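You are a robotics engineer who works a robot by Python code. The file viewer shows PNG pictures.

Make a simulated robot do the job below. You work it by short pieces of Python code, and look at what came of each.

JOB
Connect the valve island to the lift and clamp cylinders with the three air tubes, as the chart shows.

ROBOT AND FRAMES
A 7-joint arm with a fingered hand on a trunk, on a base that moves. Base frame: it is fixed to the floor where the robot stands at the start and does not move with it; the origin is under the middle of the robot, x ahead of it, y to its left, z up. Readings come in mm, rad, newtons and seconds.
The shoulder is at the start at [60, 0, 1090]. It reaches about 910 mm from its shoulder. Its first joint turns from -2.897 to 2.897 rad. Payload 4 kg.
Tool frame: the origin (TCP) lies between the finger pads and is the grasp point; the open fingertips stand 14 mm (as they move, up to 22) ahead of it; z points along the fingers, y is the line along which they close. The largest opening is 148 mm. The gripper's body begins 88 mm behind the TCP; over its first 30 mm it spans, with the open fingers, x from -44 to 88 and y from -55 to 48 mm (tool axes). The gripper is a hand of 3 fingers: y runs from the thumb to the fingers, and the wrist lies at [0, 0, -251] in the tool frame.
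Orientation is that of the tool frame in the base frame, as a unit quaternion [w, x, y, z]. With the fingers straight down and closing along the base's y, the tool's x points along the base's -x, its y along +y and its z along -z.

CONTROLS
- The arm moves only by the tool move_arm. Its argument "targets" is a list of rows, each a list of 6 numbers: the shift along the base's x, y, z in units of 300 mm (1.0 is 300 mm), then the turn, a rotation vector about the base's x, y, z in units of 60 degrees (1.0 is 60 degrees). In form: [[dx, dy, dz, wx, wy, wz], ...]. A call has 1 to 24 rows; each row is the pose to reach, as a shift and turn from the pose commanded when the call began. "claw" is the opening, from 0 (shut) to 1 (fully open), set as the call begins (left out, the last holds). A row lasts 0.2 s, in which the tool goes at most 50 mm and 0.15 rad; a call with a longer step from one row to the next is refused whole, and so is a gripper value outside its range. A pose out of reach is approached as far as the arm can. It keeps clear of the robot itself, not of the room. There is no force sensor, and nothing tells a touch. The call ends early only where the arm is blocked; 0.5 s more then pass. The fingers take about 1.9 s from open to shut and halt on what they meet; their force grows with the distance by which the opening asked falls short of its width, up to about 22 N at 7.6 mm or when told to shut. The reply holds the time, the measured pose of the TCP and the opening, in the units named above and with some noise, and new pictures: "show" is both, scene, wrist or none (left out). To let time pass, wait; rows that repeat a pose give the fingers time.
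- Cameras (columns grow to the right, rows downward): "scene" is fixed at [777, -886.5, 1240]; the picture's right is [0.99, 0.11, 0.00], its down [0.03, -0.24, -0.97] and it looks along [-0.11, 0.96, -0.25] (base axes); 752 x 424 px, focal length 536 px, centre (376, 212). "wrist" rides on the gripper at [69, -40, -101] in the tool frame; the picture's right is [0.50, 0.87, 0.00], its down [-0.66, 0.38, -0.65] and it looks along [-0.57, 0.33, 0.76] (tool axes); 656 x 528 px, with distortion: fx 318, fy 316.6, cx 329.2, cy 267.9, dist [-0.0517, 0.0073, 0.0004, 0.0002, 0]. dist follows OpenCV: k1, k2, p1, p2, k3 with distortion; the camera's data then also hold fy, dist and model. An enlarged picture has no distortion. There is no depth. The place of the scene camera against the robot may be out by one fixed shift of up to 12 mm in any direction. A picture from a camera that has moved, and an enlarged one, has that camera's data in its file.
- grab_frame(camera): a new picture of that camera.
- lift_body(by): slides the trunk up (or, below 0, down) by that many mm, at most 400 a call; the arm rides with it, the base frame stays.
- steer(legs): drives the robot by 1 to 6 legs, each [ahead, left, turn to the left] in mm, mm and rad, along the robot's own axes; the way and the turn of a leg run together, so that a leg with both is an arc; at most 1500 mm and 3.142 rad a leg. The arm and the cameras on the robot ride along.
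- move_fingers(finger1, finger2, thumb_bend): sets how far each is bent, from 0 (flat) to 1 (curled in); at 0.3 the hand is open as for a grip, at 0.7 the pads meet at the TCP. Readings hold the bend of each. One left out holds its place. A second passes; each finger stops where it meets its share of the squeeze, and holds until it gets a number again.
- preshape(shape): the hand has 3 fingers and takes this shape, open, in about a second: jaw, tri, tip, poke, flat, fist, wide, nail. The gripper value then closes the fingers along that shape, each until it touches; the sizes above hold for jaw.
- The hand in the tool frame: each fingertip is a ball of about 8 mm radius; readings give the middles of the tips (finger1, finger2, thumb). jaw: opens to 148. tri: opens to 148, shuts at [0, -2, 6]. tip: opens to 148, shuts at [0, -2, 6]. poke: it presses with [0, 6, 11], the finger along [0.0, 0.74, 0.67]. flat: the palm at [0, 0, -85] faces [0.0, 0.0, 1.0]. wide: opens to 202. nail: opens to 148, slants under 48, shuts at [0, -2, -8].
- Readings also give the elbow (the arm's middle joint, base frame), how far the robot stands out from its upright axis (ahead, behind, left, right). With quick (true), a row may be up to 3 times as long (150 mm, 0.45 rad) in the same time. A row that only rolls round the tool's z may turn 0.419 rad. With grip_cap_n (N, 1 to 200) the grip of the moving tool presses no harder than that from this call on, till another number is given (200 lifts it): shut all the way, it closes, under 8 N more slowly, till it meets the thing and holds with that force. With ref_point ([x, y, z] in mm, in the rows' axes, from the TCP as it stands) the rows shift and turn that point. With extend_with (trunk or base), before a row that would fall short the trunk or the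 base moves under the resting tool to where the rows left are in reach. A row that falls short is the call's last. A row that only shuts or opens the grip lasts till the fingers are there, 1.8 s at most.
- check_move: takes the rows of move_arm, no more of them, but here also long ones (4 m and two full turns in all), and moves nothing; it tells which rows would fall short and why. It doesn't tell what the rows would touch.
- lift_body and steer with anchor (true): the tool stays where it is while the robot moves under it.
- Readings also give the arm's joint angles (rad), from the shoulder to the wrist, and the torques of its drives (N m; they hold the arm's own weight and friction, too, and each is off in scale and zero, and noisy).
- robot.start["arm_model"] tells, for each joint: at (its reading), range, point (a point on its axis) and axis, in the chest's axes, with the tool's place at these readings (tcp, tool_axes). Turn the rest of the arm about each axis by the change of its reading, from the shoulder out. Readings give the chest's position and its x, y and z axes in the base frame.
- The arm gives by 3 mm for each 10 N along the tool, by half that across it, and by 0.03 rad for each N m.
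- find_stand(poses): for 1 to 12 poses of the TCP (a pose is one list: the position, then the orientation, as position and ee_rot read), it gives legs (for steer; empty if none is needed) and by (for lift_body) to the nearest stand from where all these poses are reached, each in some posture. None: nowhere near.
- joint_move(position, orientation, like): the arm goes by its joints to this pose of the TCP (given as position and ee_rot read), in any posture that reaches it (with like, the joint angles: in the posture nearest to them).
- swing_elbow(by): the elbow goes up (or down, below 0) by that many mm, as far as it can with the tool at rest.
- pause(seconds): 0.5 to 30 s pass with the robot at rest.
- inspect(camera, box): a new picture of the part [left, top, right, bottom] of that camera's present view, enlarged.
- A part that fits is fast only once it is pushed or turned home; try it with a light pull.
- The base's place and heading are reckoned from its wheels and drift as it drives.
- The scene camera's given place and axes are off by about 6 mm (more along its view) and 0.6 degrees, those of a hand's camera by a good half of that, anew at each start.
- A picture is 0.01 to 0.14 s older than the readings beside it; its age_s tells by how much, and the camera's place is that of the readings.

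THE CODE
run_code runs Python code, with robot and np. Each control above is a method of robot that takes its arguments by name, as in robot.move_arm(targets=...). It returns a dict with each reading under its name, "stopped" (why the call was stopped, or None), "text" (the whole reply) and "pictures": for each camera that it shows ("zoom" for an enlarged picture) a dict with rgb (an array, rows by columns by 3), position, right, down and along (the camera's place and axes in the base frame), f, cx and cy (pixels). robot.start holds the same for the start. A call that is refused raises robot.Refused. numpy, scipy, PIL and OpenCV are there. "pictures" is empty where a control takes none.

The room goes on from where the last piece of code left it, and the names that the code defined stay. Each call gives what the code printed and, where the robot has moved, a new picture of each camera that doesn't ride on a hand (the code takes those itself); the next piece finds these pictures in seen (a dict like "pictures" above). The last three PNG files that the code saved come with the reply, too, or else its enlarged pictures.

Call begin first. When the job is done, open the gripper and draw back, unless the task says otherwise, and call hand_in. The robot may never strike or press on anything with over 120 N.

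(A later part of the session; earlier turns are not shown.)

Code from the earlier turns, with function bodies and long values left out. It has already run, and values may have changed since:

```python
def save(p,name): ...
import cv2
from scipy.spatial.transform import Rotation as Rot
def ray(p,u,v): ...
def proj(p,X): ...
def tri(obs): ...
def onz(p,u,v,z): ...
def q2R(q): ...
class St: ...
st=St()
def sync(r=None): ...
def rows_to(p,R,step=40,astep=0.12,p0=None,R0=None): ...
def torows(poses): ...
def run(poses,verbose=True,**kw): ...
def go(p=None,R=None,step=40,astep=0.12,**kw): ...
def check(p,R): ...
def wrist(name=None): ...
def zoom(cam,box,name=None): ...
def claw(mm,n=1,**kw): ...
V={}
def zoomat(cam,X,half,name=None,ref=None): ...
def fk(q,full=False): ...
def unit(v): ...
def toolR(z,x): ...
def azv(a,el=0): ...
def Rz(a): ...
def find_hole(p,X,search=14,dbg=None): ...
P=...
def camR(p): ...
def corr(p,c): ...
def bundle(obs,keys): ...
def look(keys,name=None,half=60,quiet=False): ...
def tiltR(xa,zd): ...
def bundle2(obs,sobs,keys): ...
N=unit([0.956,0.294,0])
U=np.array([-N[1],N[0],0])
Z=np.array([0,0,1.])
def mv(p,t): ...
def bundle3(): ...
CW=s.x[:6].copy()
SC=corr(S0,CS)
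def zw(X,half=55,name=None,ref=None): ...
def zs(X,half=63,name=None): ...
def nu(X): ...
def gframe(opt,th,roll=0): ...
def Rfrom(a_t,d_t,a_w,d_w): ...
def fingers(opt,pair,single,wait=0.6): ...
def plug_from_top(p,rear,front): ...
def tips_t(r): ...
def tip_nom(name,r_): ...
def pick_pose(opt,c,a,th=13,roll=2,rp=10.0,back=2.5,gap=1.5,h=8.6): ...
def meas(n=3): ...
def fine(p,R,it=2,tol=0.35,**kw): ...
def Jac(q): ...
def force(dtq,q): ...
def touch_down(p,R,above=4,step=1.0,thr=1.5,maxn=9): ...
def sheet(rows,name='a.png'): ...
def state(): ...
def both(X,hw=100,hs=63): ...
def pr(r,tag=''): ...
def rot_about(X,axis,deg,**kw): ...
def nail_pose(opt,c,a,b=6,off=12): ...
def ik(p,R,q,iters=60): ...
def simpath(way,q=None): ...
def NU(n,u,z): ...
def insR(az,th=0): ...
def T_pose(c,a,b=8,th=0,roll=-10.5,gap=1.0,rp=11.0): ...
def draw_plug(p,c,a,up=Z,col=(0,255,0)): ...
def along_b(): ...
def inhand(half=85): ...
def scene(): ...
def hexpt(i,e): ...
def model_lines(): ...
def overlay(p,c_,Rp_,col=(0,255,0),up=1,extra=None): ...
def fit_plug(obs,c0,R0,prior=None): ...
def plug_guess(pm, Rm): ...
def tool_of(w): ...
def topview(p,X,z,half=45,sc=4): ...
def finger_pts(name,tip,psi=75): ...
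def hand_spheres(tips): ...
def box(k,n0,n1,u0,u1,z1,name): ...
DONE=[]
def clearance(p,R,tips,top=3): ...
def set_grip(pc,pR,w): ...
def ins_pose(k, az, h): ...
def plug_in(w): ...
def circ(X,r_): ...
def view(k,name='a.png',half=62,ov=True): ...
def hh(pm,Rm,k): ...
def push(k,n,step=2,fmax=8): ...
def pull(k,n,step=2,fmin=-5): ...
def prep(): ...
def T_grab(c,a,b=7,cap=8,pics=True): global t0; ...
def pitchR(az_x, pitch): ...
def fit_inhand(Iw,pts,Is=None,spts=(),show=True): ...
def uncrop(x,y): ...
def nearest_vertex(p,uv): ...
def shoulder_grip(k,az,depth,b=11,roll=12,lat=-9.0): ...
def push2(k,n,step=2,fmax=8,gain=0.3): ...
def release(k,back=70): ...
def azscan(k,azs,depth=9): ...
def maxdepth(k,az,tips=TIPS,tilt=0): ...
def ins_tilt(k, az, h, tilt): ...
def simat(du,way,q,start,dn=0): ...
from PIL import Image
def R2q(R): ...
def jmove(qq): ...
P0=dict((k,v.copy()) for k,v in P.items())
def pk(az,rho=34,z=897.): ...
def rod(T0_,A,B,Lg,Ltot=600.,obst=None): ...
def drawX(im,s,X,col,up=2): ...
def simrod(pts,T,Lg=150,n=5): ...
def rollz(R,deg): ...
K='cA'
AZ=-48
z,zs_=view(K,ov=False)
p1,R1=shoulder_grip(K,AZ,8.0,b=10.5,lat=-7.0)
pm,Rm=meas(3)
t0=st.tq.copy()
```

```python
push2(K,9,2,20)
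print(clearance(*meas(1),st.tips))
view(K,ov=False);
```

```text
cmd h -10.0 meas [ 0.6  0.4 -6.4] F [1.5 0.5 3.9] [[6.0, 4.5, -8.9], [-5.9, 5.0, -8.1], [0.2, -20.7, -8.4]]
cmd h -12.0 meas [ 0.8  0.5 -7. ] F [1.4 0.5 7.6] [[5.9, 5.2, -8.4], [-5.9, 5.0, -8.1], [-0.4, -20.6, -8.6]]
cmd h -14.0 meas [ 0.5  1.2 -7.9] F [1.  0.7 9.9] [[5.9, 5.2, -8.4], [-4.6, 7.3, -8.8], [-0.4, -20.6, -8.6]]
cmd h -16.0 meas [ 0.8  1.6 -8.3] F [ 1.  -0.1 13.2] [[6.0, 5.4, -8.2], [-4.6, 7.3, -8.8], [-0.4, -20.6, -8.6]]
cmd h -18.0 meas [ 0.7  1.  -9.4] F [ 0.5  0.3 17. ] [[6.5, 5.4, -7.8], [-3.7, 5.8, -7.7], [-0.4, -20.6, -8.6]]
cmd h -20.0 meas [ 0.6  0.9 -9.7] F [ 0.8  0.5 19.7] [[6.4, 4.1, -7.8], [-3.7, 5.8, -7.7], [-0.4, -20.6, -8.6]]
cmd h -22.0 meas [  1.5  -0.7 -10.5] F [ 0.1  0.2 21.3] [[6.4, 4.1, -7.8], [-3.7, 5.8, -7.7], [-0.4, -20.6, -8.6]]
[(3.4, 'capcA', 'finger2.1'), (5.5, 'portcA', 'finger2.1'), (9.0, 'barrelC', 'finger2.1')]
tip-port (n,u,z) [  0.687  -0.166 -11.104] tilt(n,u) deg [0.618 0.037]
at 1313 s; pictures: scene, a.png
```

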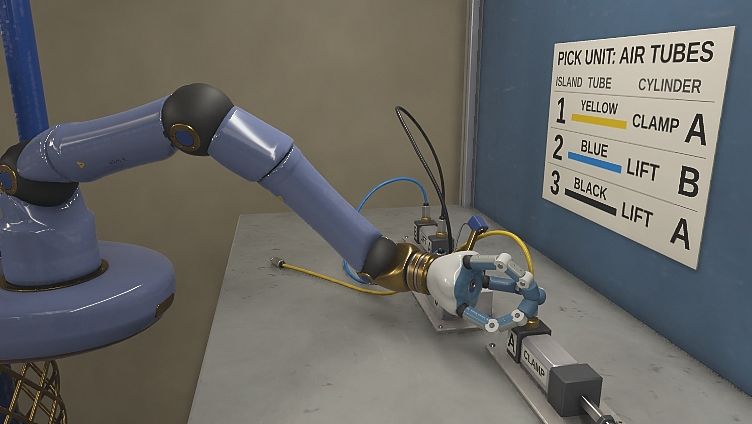

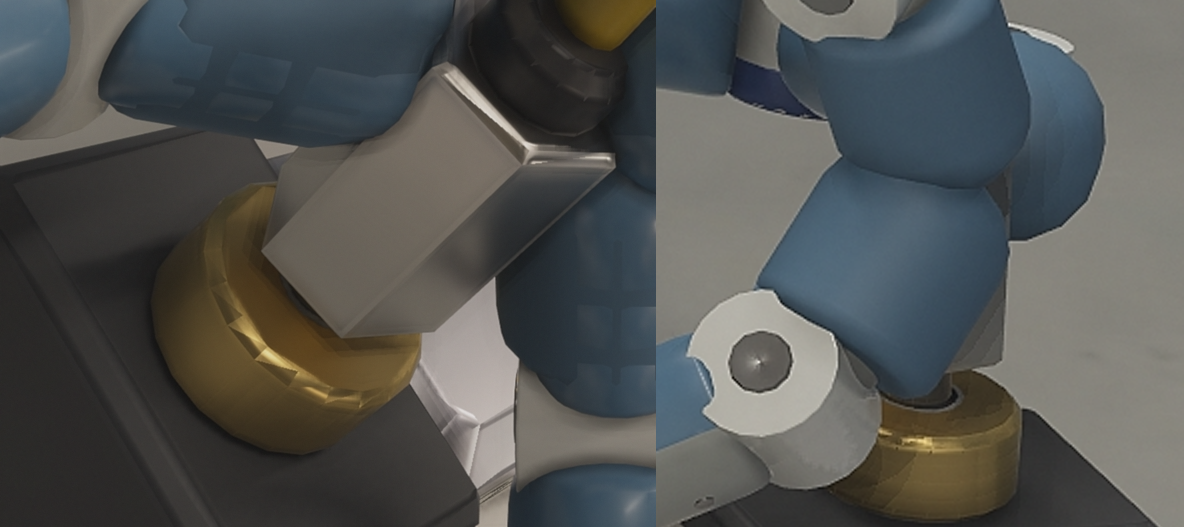

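```python
meas(4)
q=np.array(st.r['joint angles']);J=Jac(q).copy();J[:3]/=1000;dt=st.tq-t0
wv=np.linalg.lstsq(J.T,-dt,rcond=None)[0];print('dtau',dt.round(2),'\nF',nu(wv[:3]).round(1),'M(tool axes)',(st.R.T@wv[3:]).round(2),'F tool',(st.R.T@wv[:3]).round(1))
print('fit pure force residual',(J[:3].T@force(dt,q)+dt).round(2))
print(clearance(*meas(1),st.tips,8))
z=zs(st.p-st.R[:,2]*150,150);w=corr(wrist(),CW)
ob=[(st.z,hexpt(*k),uv) for k,uv in {(2,-1):(442,64),(1,-1):(526,158),(0,-1):(615,160),(2,1):(261,250),(1,1):(343,338),(0,1):(436,331)}.items()]
pc0,pR0=plug_in(st.z);pc,pR=fit_plug(ob,pc0,pR0@Rot.from_rotvec([0,0,-0.5]).as_matrix())
print('axis (n,u,z)',nu(pR[:,2]),'tip-port',nu(pc+pR[:,2]*26.3-P[K]))
sheet([[overlay(st.z,pc,pR,extra=[circ(P[K],3.9)]),z['rgb']]])
```

```text
dtau [-0.13 16.21 -2.23  8.34  2.89  4.06 -0.19] 
F [-1.4 -0.  21.7] M(tool axes) [ 0.44 -0.2   0.22] F tool [21.   5.5 -0.9]
fit pure force residual [-0.17  0.09 -0.22 -0.12 -0.02 -0.21 -0.19]
[(3.3, 'capcA', 'finger2.1'), (5.5, 'portcA', 'finger2.1'), (8.9, 'barrelC', 'finger2.1'), (12.3, 'manif', 'wrist'), (16.5, 'port3', 'wrist'), (23.2, 'silencer', 'wrist'), (25.7, 'valves', 'palm'), (42.9, 'table', 'finger2.2')]
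res [-0.27 -0.07  0.08  0.    0.18  0.06  0.2   0.11  0.01 -0.09 -0.23 -0.02]
axis (n,u,z) [-0.031 -0.082 -0.996] tip-port [-0.775 -0.577 -8.027]
at 1315 s; pictures: scene, a.png
```

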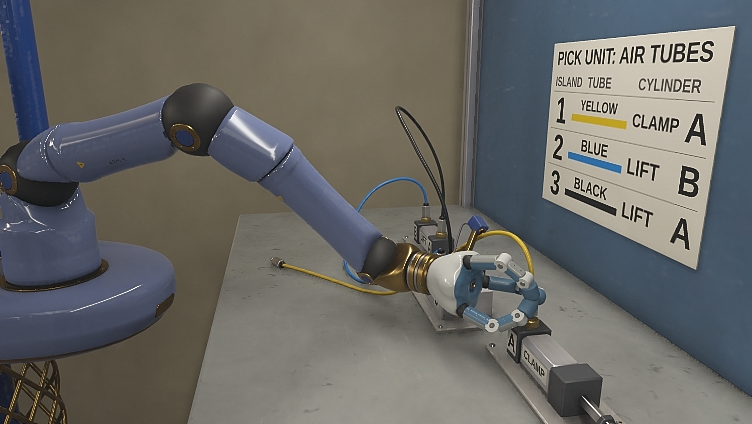

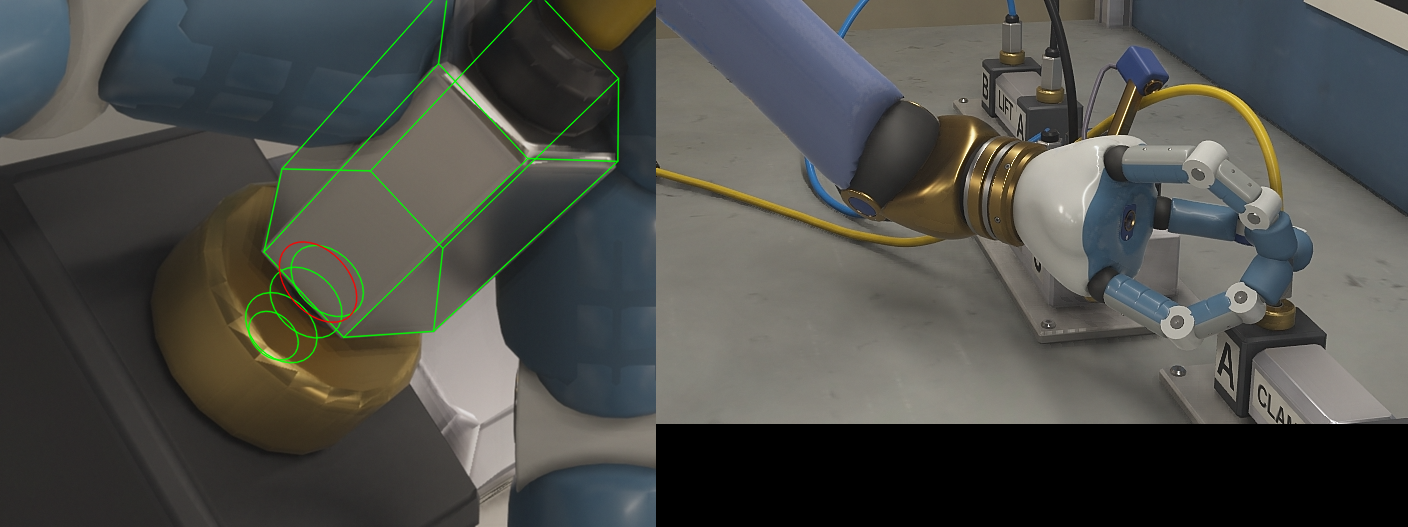

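```python
go(st.p-U*2.0-N*0.6+Z*2,verbose=False);pm,Rm=meas(2);print(hh(pm,Rm,K).round(1),nu(force(st.tq-t0,st.r['joint angles'])).round(1))
push2(K,3,2,26,gain=0.1)
view(K,ov=False);
```

```text
[  2.    0.3 -10.9] [ 0.6  1.8 17.4]
cmd h -22.0 meas [  0.7  -1.2 -14.2] F [ 0.6 -0.2 14.1] [[5.5, 4.5, -7.8], [-3.7, 5.8, -7.7], [-0.4, -20.6, -8.6]]
cmd h -24.0 meas [  0.8  -1.3 -14.4] F [ 1.   0.4 16.8] [[7.5, 5.0, -8.0], [-3.7, 5.8, -7.7], [-0.4, -20.6, -8.6]]
cmd h -26.0 meas [  1.2  -0.4 -16.6] F [ 1.2  0.2 19.5] [[7.5, 5.0, -8.0], [-3.7, 5.8, -7.7], [-0.4, -20.6, -8.6]]
tip-port (n,u,z) [  0.701  -1.744 -15.881] tilt(n,u) deg [0.696 0.043]
at 1321 s; pictures: scene, a.png
```

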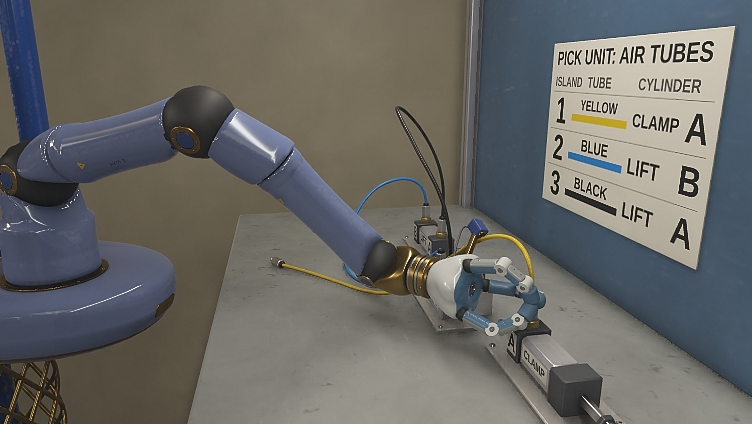

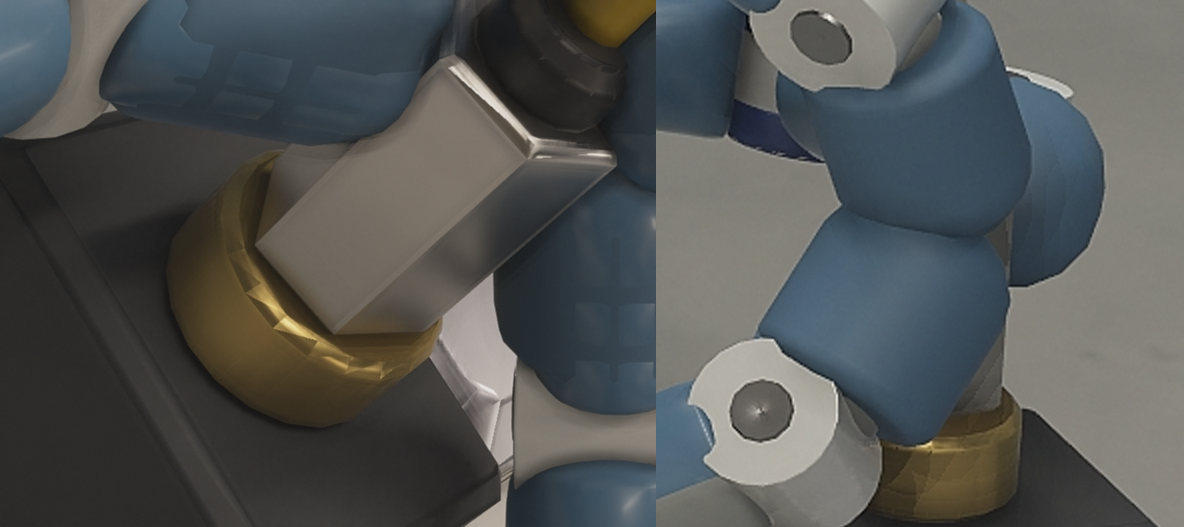

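```python
go(st.p+[0,0,8],step=4,verbose=False)
pull(K,6,1.5,-5)
view(K,ov=False);
```

```text
cmd h -16.5 meas [  0.   -0.7 -14.5] F [-0.2 -1.3  5.1]
cmd h -15.0 meas [ -0.   -0.7 -14.1] F [-0.5 -1.6  1.4]
cmd h -13.5 meas [  0.2  -1.  -14.1] F [-0.1 -0.3 -2.1]
cmd h -12.0 meas [  0.4  -1.5 -13.5] F [-0.4 -0.4 -7. ]
tip-port (n,u,z) [ -1.27   -2.544 -13.775] tilt(n,u) deg [-0.118 -0.064]
at 1328 s; pictures: scene, a.png
```

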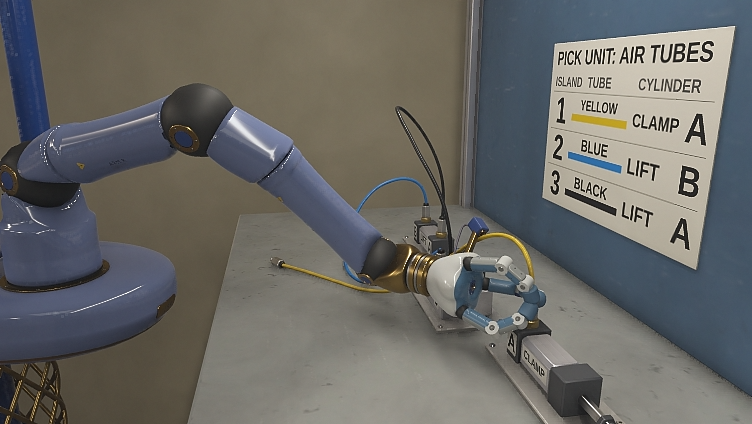

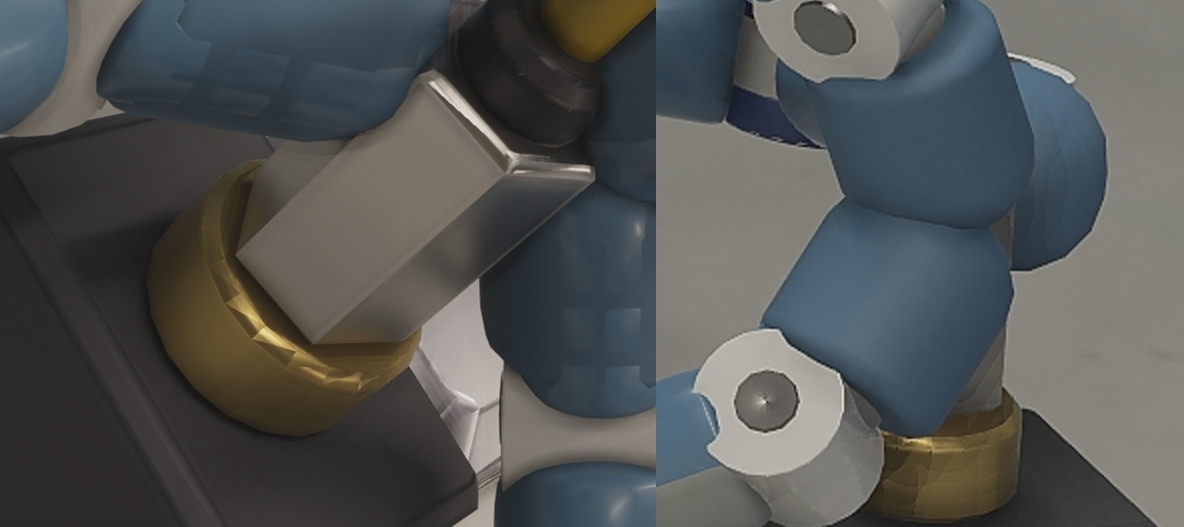

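```python
go(st.p-[0,0,2.5],verbose=False)
pr(claw(8,grip_cap_n=1));pr(claw(18,grip_cap_n=3))
go(st.p+[0,0,5],verbose=False);pr(claw(24,grip_cap_n=3))
pr(robot.move_fingers(thumb_bend=0.5));meas(1)
go(st.p+[0,0,3],verbose=False)
pa=st.p-st.R[:,2]*24+[0,0,4];pb=pa-N*60+[0,0,10]
print(clearance(pa,st.R,st.tips),clearance((pa+pb)/2,st.R,st.tips),clearance(pb,st.R,st.tips))
go(pa,step=6,verbose=False);L=[[wrist()['rgb'],zs(st.p-st.R[:,2]*60,150)['rgb']]]
DONE.append(K);sheet(L)
```

```text
1328.8 nail 9.7 [0.73, 0.72, 0.59] [[8.3, 7.9, -7.6], [-8.5, 9.2, -8.1], [0.1, -17.6, -5.7]]
 1330.0 nail 20.7 [0.7, 0.72, 0.58] [[17.0, 9.5, -9.9], [-13.1, 8.2, -10.2], [-0.5, -16.6, -8.4]]
 1331.7 nail 23.9 [0.69, 0.69, 0.57] [[16.9, 9.4, -7.7], [-17.6, 9.8, -7.9], [0.6, -20.1, -7.5]]
 1332.9 fingers 26.6 [0.69, 0.69, 0.53] [[16.9, 9.4, -7.7], [-17.6, 9.8, -7.9], [0.3, -28.2, -7.1]]
[(6.5, 'port3', 'palm'), (16.3, 'capcA', 'finger2.1'), (19.6, 'portcA', 'finger2.0')] [(18.1, 'port3', 'cam'), (29.2, 'manif', 'palm'), (38.4, 'portcA', 'thumb_b.0')] [(35.6, 'port3', 'cam'), (43.1, 'manif', 'thumb_b.2'), (49.3, 'silencer', 'thumb_b.2')]
at 1335 s; pictures: scene, a.png
```

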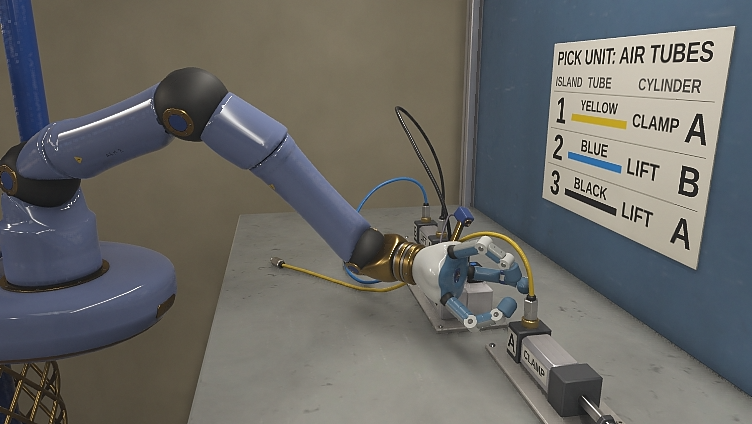

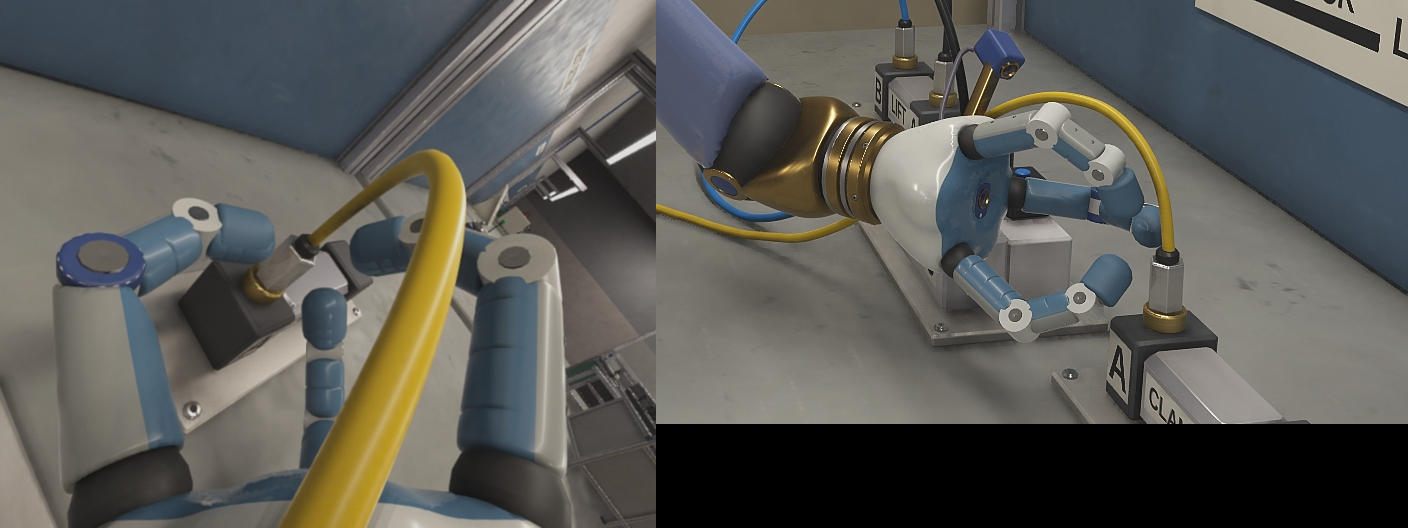

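```python
print(nu(st.p))
W2=[(NU(700,-480,985),insR(-48)),(NU(660,-490,1000),rollz(insR(-48),-50))]
for p_,R_ in W2: print(clearance(p_,R_,st.tips))
L=[]
for p_,R_ in W2:
    go(p_,R_,step=10,astep=0.08);L.append([wrist()['rgb'],scene()['rgb']])
sheet(L)
```

```text
[ 777.067 -475.068  978.669]
[(42.6, 'table', 'finger2.2'), (48.2, 'port3', 'thumb_b.2'), (53.6, 'manif', 'thumb_b.2')]
[(55.5, 'port3', 'cam'), (60.4, 'table', 'thumb_b.2'), (70.0, 'plate', 'thumb_b.2')]
t 1337.2 pos [810.6, -252.9, 985.4] err [0.431 0.133 0.4  ] ea 0.003 open 29.3 q [0.48, 1.011, 0.552, 1.824, 0.34, -1.37, 1.011]
t 1340.1 pos [775.8, -274.0, 1000.4] err [0.924 0.349 0.4  ] ea 0.004 open 29.3 q [0.353, 0.85, 0.302, 1.967, 0.396, -1.333, 0.356]
at 1340 s; pictures: scene, a.png
```

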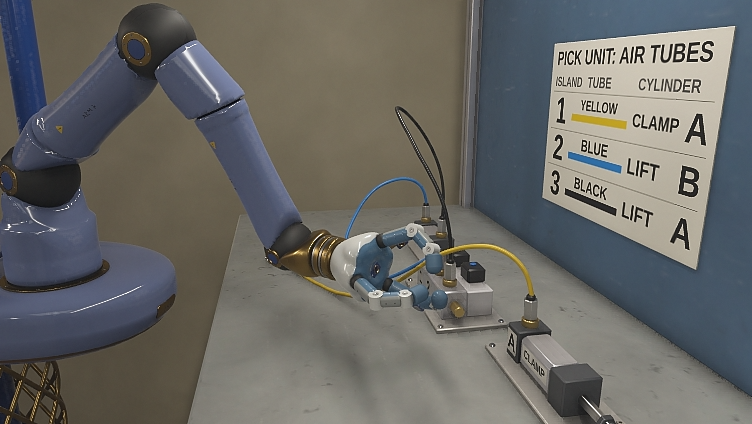

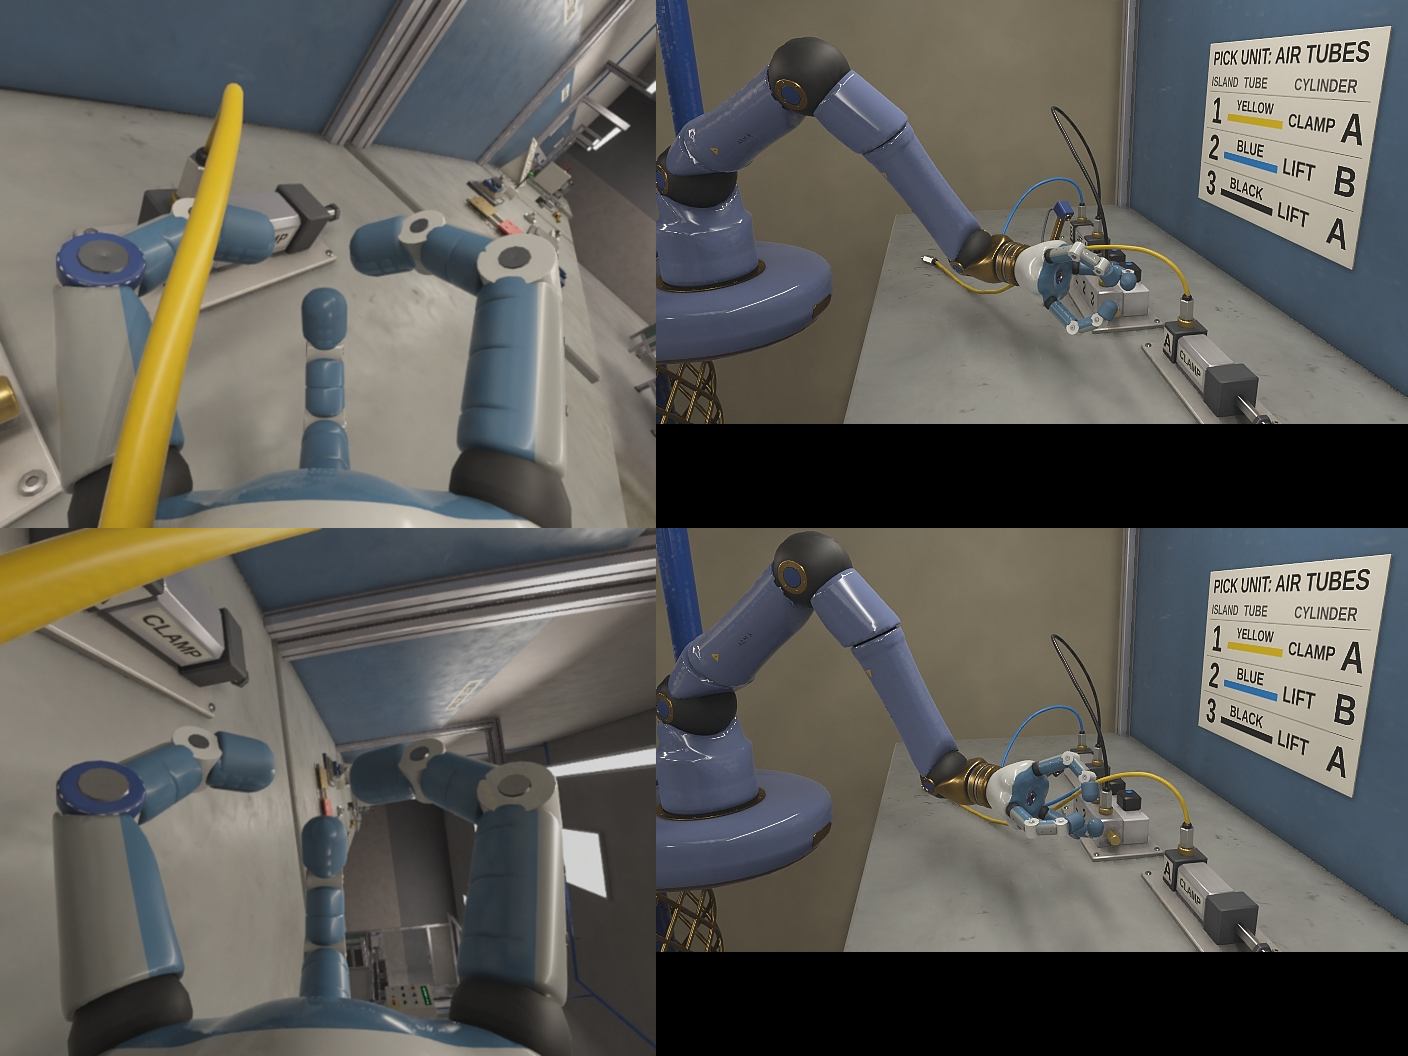

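```python
P[K]=P0[K].copy()
W2=[(NU(610,-520,1060),rollz(insR(-45),-25)),(NU(600,-480,1090),insR(-38,10)),(NU(560,-440,1080),insR(-33,50)),(NU(530,-380,1080),insR(-30,89))]
simpath(W2)
for p_,R_ in W2[:1]: go(p_,R_,step=20,astep=0.1)
s=scene();Image.fromarray(cv2.resize(s['rgb'],None,fx=2,fy=2,interpolation=cv2.INTER_CUBIC)[200:760,400:1200]).save('s.png')
```

```text
[ 736. -318. 1060.] [ 0.6   0.65  0.4   2.13  0.21 -1.23  0.82] err 0.0 elbow [ 344. -222. 1336.]
[ 715. -282. 1090.] [ 0.78  0.42  0.58  2.24  0.21 -0.89  1.23] err 0.0 elbow [ 277. -204. 1384.]
[ 665. -256. 1080.] [-0.23  0.19 -0.58  1.98  0.38  0.32  1.22] err 0.4 elbow [ 239. -100. 1415.]
[ 618. -207. 1080.] [-0.23  0.44 -0.63  1.48  0.27  1.29  1.37] err 0.2 elbow [ 317.  -84. 1381.]
t 1341.6 pos [735.1, -318.2, 1059.6] err [-0.803 -0.479 -0.4  ] ea 0.002 open 29.3 q [0.602, 0.649, 0.396, 2.133, 0.209, -1.229, 0.822]
at 1342 s; pictures: scene, s.png
```

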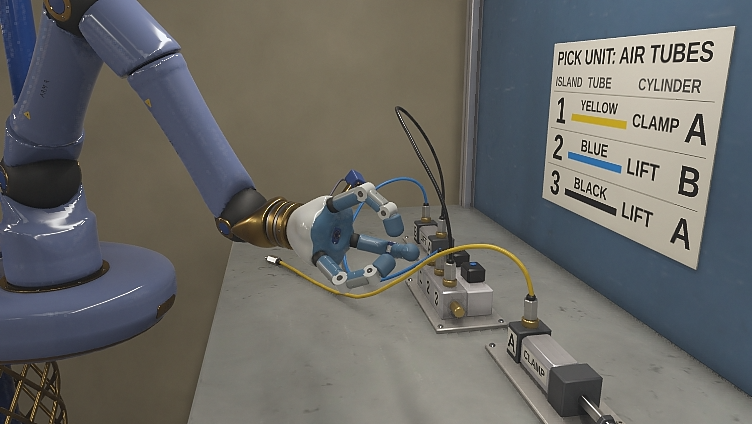

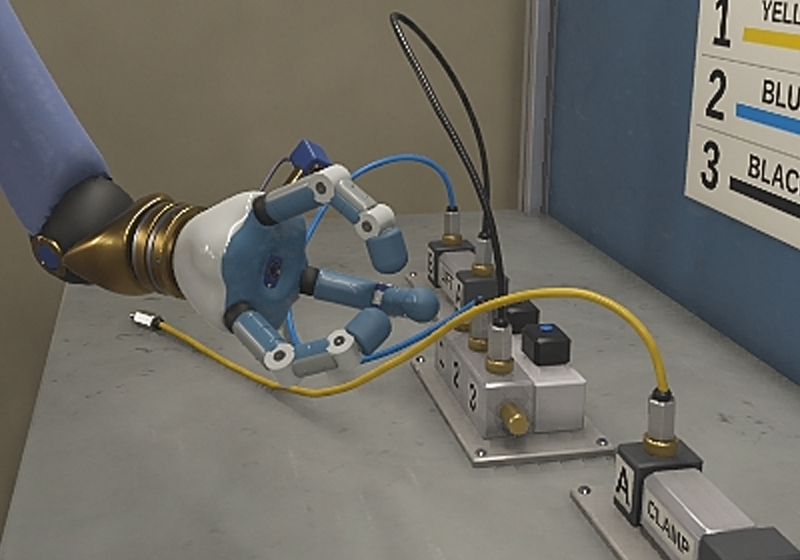

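```python
for p_,R_ in W2[1:]: go(p_,R_,step=20,astep=0.1)
cF=onz(SC,273,260,888);t2=onz(SC,300,275,884);print(cF,nu(cF),np.degrees(np.arctan2(*(t2-cF)[[1,0]])))
simpath([(NU(470,-200,1080),tiltR(335,-Z)),(cF+[0,0,130],tiltR(322,-Z)),(cF+[0,0,56],tiltR(322,-Z)),(cF,tiltR(322,-Z))])
```

```text
t 1343.1 pos [714.0, -281.0, 1089.9] err [-0.587  1.427 -0.1  ] ea 0.006 open 29.3 q [0.764, 0.41, 0.571, 2.239, 0.22, -0.883, 1.236]
t 1345.5 pos [664.4, -255.7, 1080.7] err [-0.196  0.252  0.7  ] ea 0.004 open 29.3 q [-0.438, 0.222, -0.82, 1.981, 0.555, 0.351, 1.075]
t 1347.3 pos [618.6, -207.0, 1081.7] err [0.315 0.421 1.7  ] ea 0.008 open 29.3 q [-0.394, 0.513, -0.89, 1.477, 0.414, 1.326, 1.271]
[454.104  93.178 888.   ] [461.432 -44.42  888.   ] -41.46791573847052
[ 508.  -53. 1080.] [-1.1   0.09 -1.02  1.93  0.09  1.17  2.06] err 0.0 elbow [ 197.  -72. 1424.]
[ 454.   93. 1018.] [-1.37  0.18 -0.88  2.05  0.17  0.98  2.64] err 0.0 elbow [ 190.  -26. 1418.]
[454.  93. 944.] [-1.29  0.35 -0.83  2.15  0.36  0.79  2.47] err 0.0 elbow [ 211.   22. 1399.]
[454.  93. 888.] [-1.19  0.48 -0.73  2.19  0.53  0.65  2.32] err 0.0 elbow [ 235.   55. 1377.]
at 1347 s; pictures: scene
```

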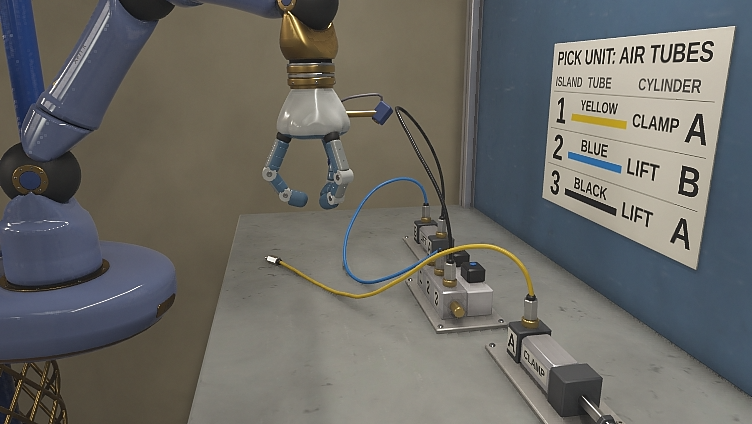

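```python
go(NU(470,-200,1080),tiltR(335,-Z),step=25,astep=0.1);go(cF+[0,0,130],tiltR(322,-Z),step=25,astep=0.1)
prep()
fine(cF+[0,0,56]+azv(322)*14,tiltR(322,-Z),step=20)
w=corr(wrist(),CW);V['y1']=zw(cF,50,None,w);sheet([[w['rgb'],V['y1']['rgb']]]);print(st.r['elbow'])
```

```text
t 1349.3 pos [508.4, -53.9, 1080.9] err [ 0.374 -0.89   0.9  ] ea 0.007 open 29.3 q [-1.038, 0.086, -0.953, 1.925, 0.079, 1.164, 2.059]
t 1351.2 pos [453.5, 92.0, 1019.9] err [-0.604 -1.178  1.9  ] ea 0.006 open 29.3 q [-1.332, 0.175, -0.843, 2.039, 0.162, 0.993, 2.642]
 1355.7 nail 7.8 [0.73, 0.73, 0.61] [[9.3, 6.3, -9.1], [-9.1, 5.6, -7.9], [0.0, -11.8, -8.2]]
 1359.5 fingers 29.2 [0.73, 0.73, 0.43] [[9.4, 6.0, -7.2], [-10.4, 4.4, -8.5], [-0.2, -37.0, -3.3]]
fine [466.8  84.8 944.6] err [1.664 0.241 0.6  ] rot err [ 0.217 -0.075  0.079] q [-1.192, 0.347, -0.764, 2.121, 0.342, 0.791, 2.445]
[219.6, 17.0, 1397.0]
at 1365 s; pictures: scene, a.png
```

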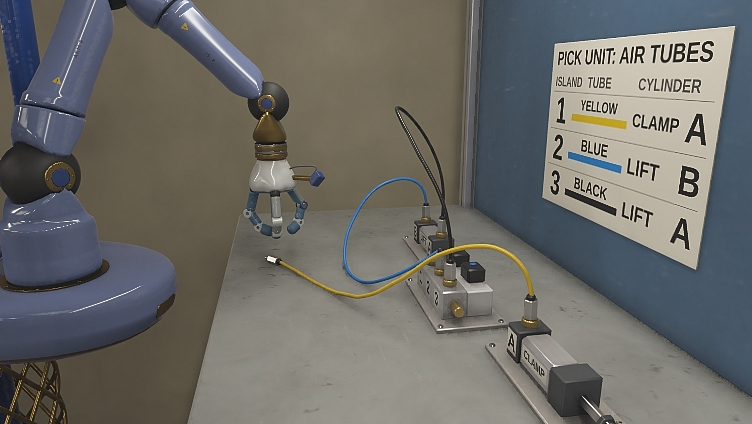

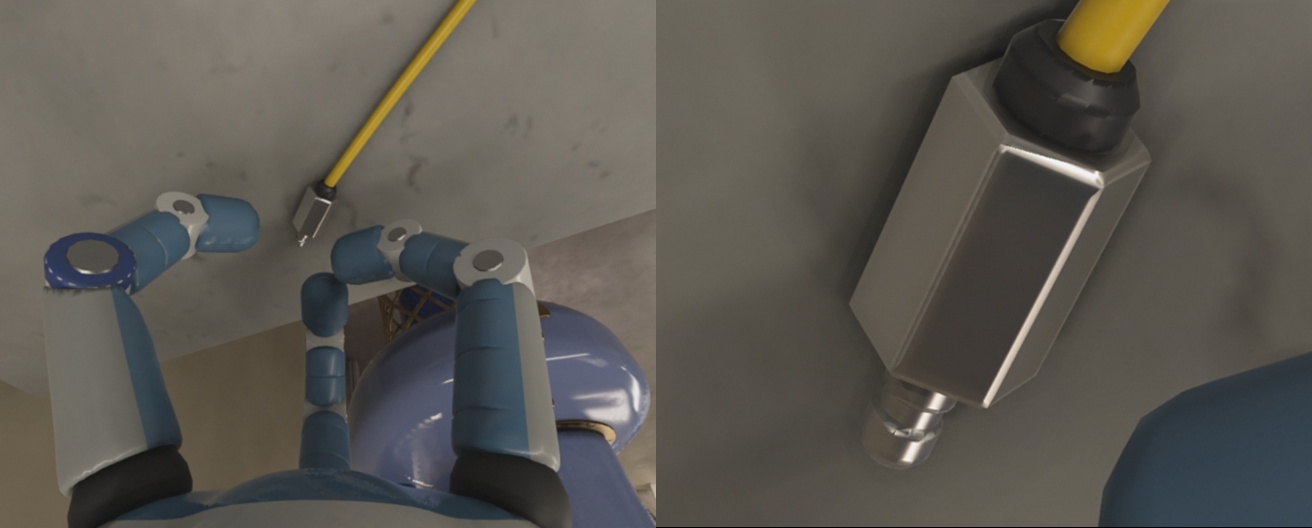

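```python
c,a=plug_from_top(V['y1'],[(1003-656,142),(1106-656,176)],[(891-656,372),(988-656,408)]);print(nu(c))
L=T_grab(c,a,b=3.7);sheet(L)
```

```text
plug c [457.604  91.617 888.   ] az 147.4 len 25.3 w 9.0 9.3
[464.318 -46.941 888.   ]
fine [455.    83.65 890.1 ] err [-0.502  2.202 -0.728] rot err [ 0.232 -0.187  0.185] q [-1.025, 0.367, -0.59, 2.299, 0.581, 0.496, 2.101]
fine [455.7  83.7 884.5] err [0.198 2.252 0.672] rot err [ 0.146 -0.049  0.331] q [-1.007, 0.382, -0.572, 2.297, 0.604, 0.483, 2.08]
touch [458.2  82.3 879.4] [ 2.698  0.852 -1.428] [-0.376  0.786  2.271] [5.8, 6.1, 9.6]
b 5.535331125259649
b 1.7795512073704909
 1381.7 nail 17.8 [0.73, 0.73, 0.54] [[10.6, 6.7, -8.3], [-9.9, 6.5, -7.7], [-0.3, -24.9, -6.9]]
[454.5  83.2 881.2] F [-0.    -0.506  1.702] [0.74, 0.75, 0.51] [[7.0, 4.1, -8.1], [-6.2, 3.8, -7.9], [0.0, -26.3, -8.5]] [8.7, 8.6, 12.9]
[455.1  81.6 880.2] F [0.786 1.081 0.421] [0.74, 0.75, 0.51] [[6.9, 3.2, -8.2], [-6.2, 1.8, -8.2], [-0.3, -26.9, -9.2]] [8.3, 8.4, 9.7]
 1385.3 nail 24.4 [0.75, 0.75, 0.52] [[6.9, 3.2, -8.2], [-6.2, 1.8, -8.2], [-0.6, -26.1, -8.5]]
[455.05  81.6  879.9 ] F [ 0.142  1.22  -1.07 ] [0.75, 0.75, 0.52] [[6.9, 3.2, -8.2], [-6.3, 0.7, -7.9], [-0.6, -26.1, -8.5]] [8.0, 7.8, 8.7]
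[453.95  82.4  890.95] F [ 0.048  0.753 -1.937] [0.75, 0.75, 0.52] [[6.9, 3.2, -8.2], [-6.3, 0.7, -7.9], [-0.6, -26.1, -8.5]] [19.1, 18.8, 19.8]
at 1388 s; pictures: scene, a.png
```

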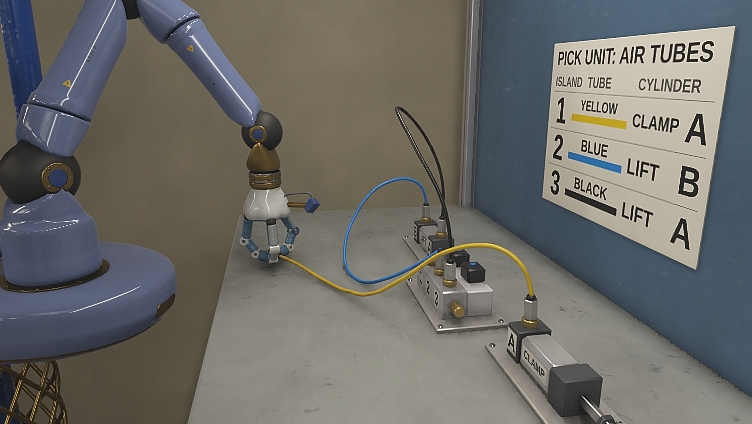

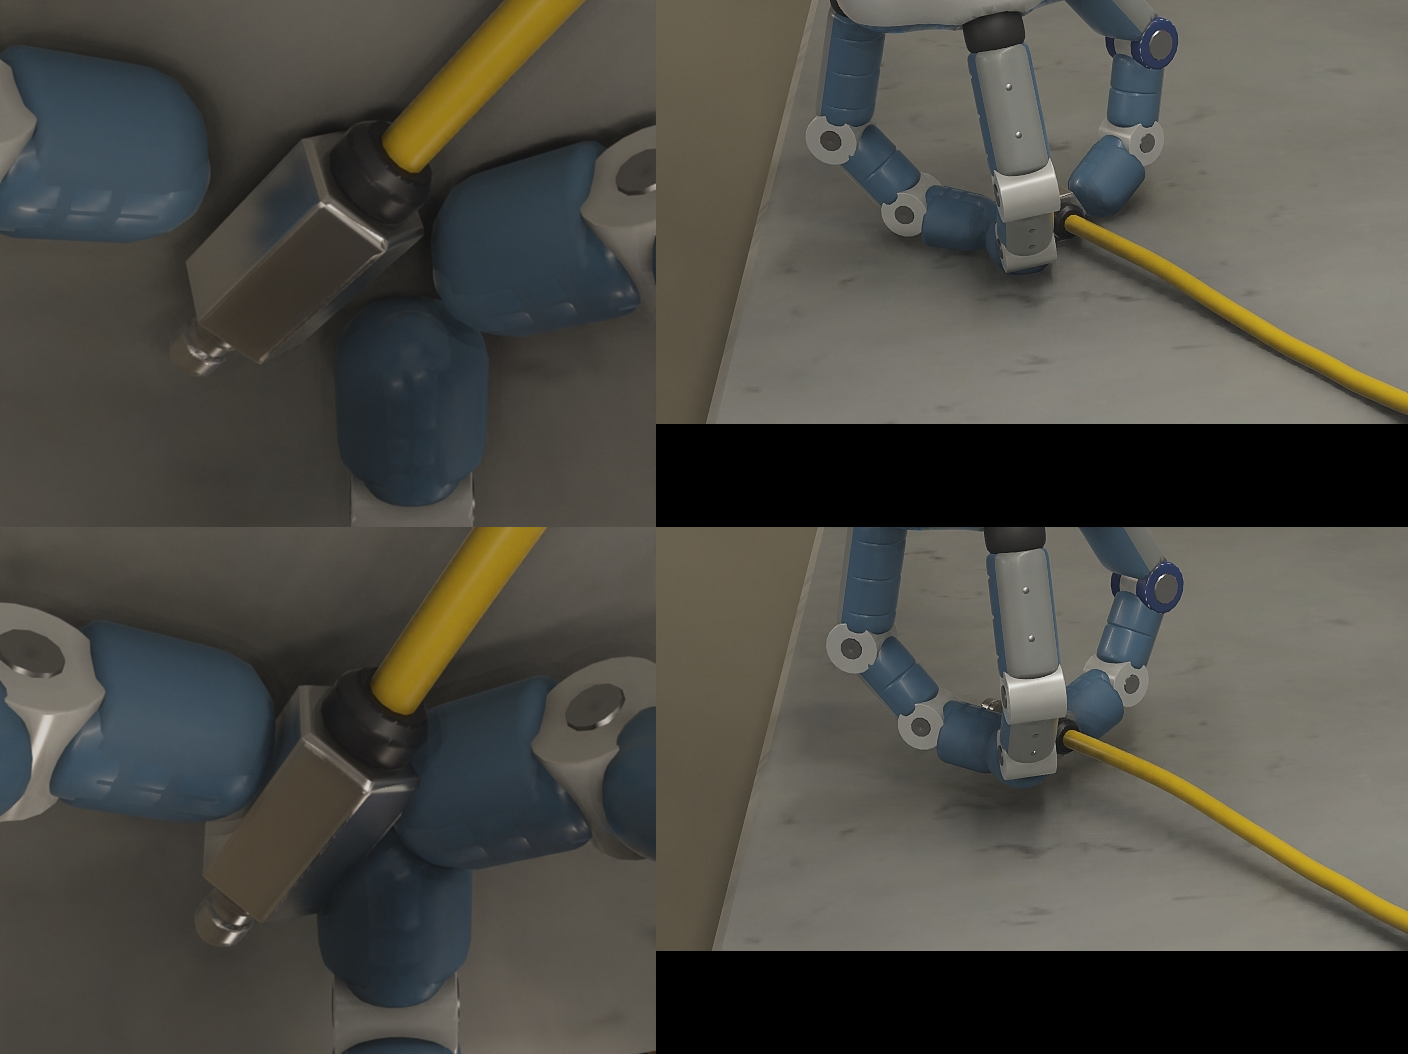

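```python
pr(claw(0,grip_cap_n=14));pr(claw(0,grip_cap_n=200));meas(2);print(st.tips)
go(st.p+[0,0,20],step=8);meas(1)
Iw=inhand(70);Is=zs(st.p+st.R@np.array([-8,-9,-8]));L=[[Iw['rgb'],Is['rgb']]]
go(st.p+[0,0,60]+azv(-35)*20,step=10);meas(1)
L.append([inhand(70)['rgb'],zs(st.p+st.R@np.array([20,-9,-8]))['rgb']]);sheet(L)
```

```text
1388.7 nail 23.9 [0.75, 0.76, 0.52] [[6.7, 1.9, -9.1], [-4.7, 0.6, -9.1], [-0.6, -26.1, -8.5]]
 1389.2 nail 23.7 [0.76, 0.76, 0.52] [[6.7, 1.9, -9.1], [-4.7, 0.6, -9.1], [1.0, -25.3, -8.9]]
[[  5.1   2.1  -9.2]
 [ -4.7   0.6  -9.1]
 [  1.  -25.3  -8.9]]
t 1391.2 pos [454.2, 82.0, 910.7] err [ 0.295 -0.274  0.01 ] ea 0.007 open 23.7 q [-1.154, 0.384, -0.707, 2.201, 0.412, 0.675, 2.293]
t 1393.6 pos [471.2, 71.8, 971.2] err [0.912 0.997 0.51 ] ea 0.006 open 23.7 q [-1.192, 0.271, -0.796, 2.11, 0.269, 0.848, 2.372]
at 1394 s; pictures: scene, a.png
```

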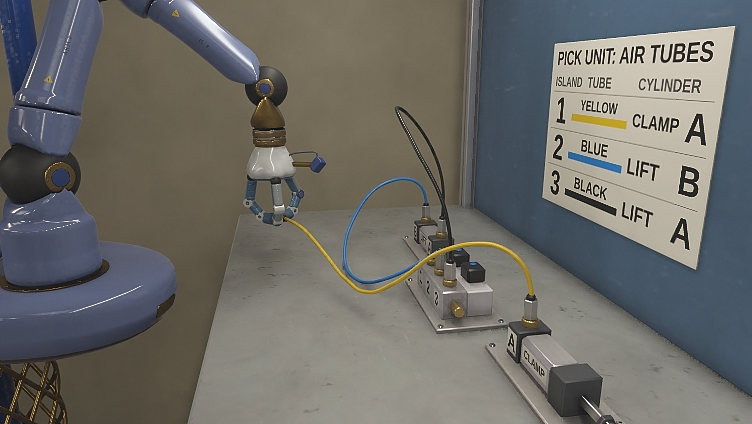

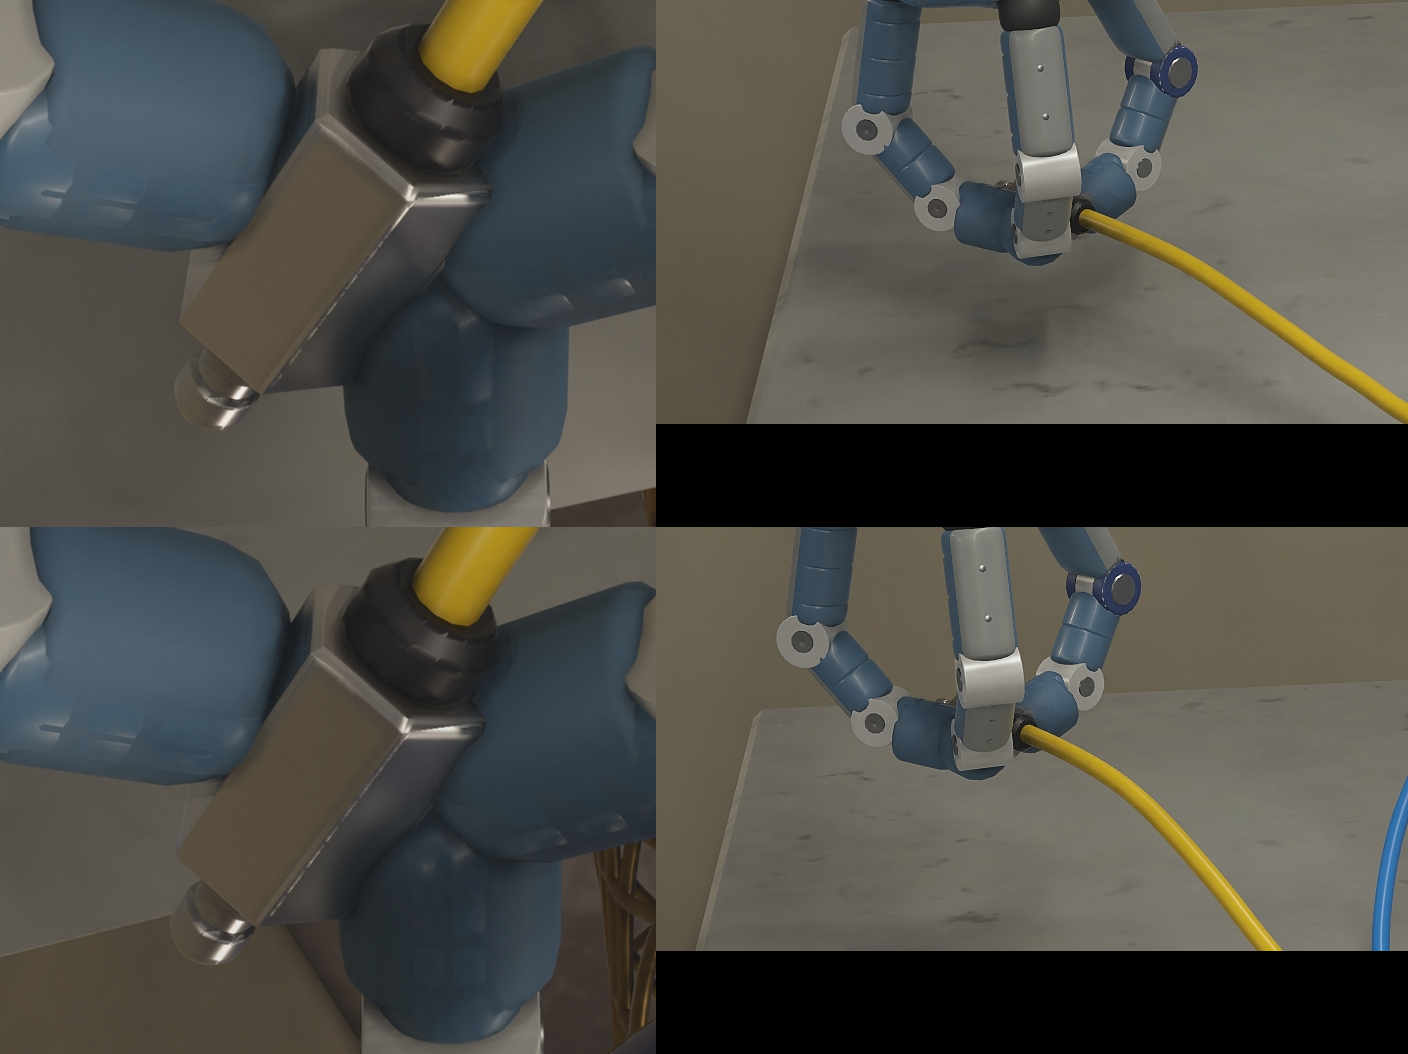

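```python
Ry=st.R.copy();py=np.array([454.3,82.2,880.3])
go(py+[0,0,15],step=10,verbose=False);fine(py+[0,0,5],Ry,step=5,it=1)
go(st.p-[0,0,3.5],verbose=False);state()
pr(claw(8,grip_cap_n=1));pr(claw(30,grip_cap_n=3));pr(robot.move_fingers(thumb_bend=0.47))
go(st.p+[0,0,60],step=10,verbose=False)
prep()
go(NU(560,-200,1030),tiltR(340,-Z),step=20,astep=0.1);meas(1)
w=corr(wrist(),CW);sheet([[w['rgb'],zs(NU(680,-260,950),110)['rgb']]])
```

```text
fine [454.1  80.9 885. ] err [-0.2 -1.3 -0.3] rot err [ 0.206 -0.034  0.141] q [-1.091, 0.442, -0.642, 2.215, 0.48, 0.609, 2.232]
[456.2  82.  883.6] F [ 0.393  0.987 -2.871] [0.76, 0.76, 0.52] [[5.1, 2.1, -9.2], [-4.7, 0.6, -9.1], [1.0, -25.3, -8.9]] [12.8, 12.7, 12.8]
 1401.6 nail 23.8 [0.75, 0.75, 0.52] [[5.6, 2.6, -8.3], [-4.7, 1.6, -7.8], [0.3, -26.8, -8.6]]
 1402.7 nail 27.1 [0.74, 0.74, 0.52] [[8.7, 4.4, -8.7], [-7.7, 3.8, -8.3], [-0.2, -28.9, -5.5]]
 1403.6 fingers 21.7 [0.74, 0.74, 0.51] [[8.7, 4.4, -8.7], [-7.7, 3.8, -8.3], [-0.1, -30.8, -5.3]]
 1410.2 nail 9.0 [0.73, 0.73, 0.61] [[10.0, 5.6, -8.6], [-10.3, 4.8, -8.5], [0.4, -11.6, -9.1]]
 1414.0 fingers 29.1 [0.73, 0.73, 0.44] [[10.0, 5.6, -8.6], [-10.6, 5.4, -8.3], [-0.4, -36.8, -4.2]]
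t 1416.9 pos [594.0, -27.1, 1030.4] err [-0.05  -0.545  0.4  ] ea 0.001 open 29.1 q [-0.74, 0.44, -0.749, 1.682, 0.323, 1.148, 1.826]
at 1417 s; pictures: scene, a.png
```

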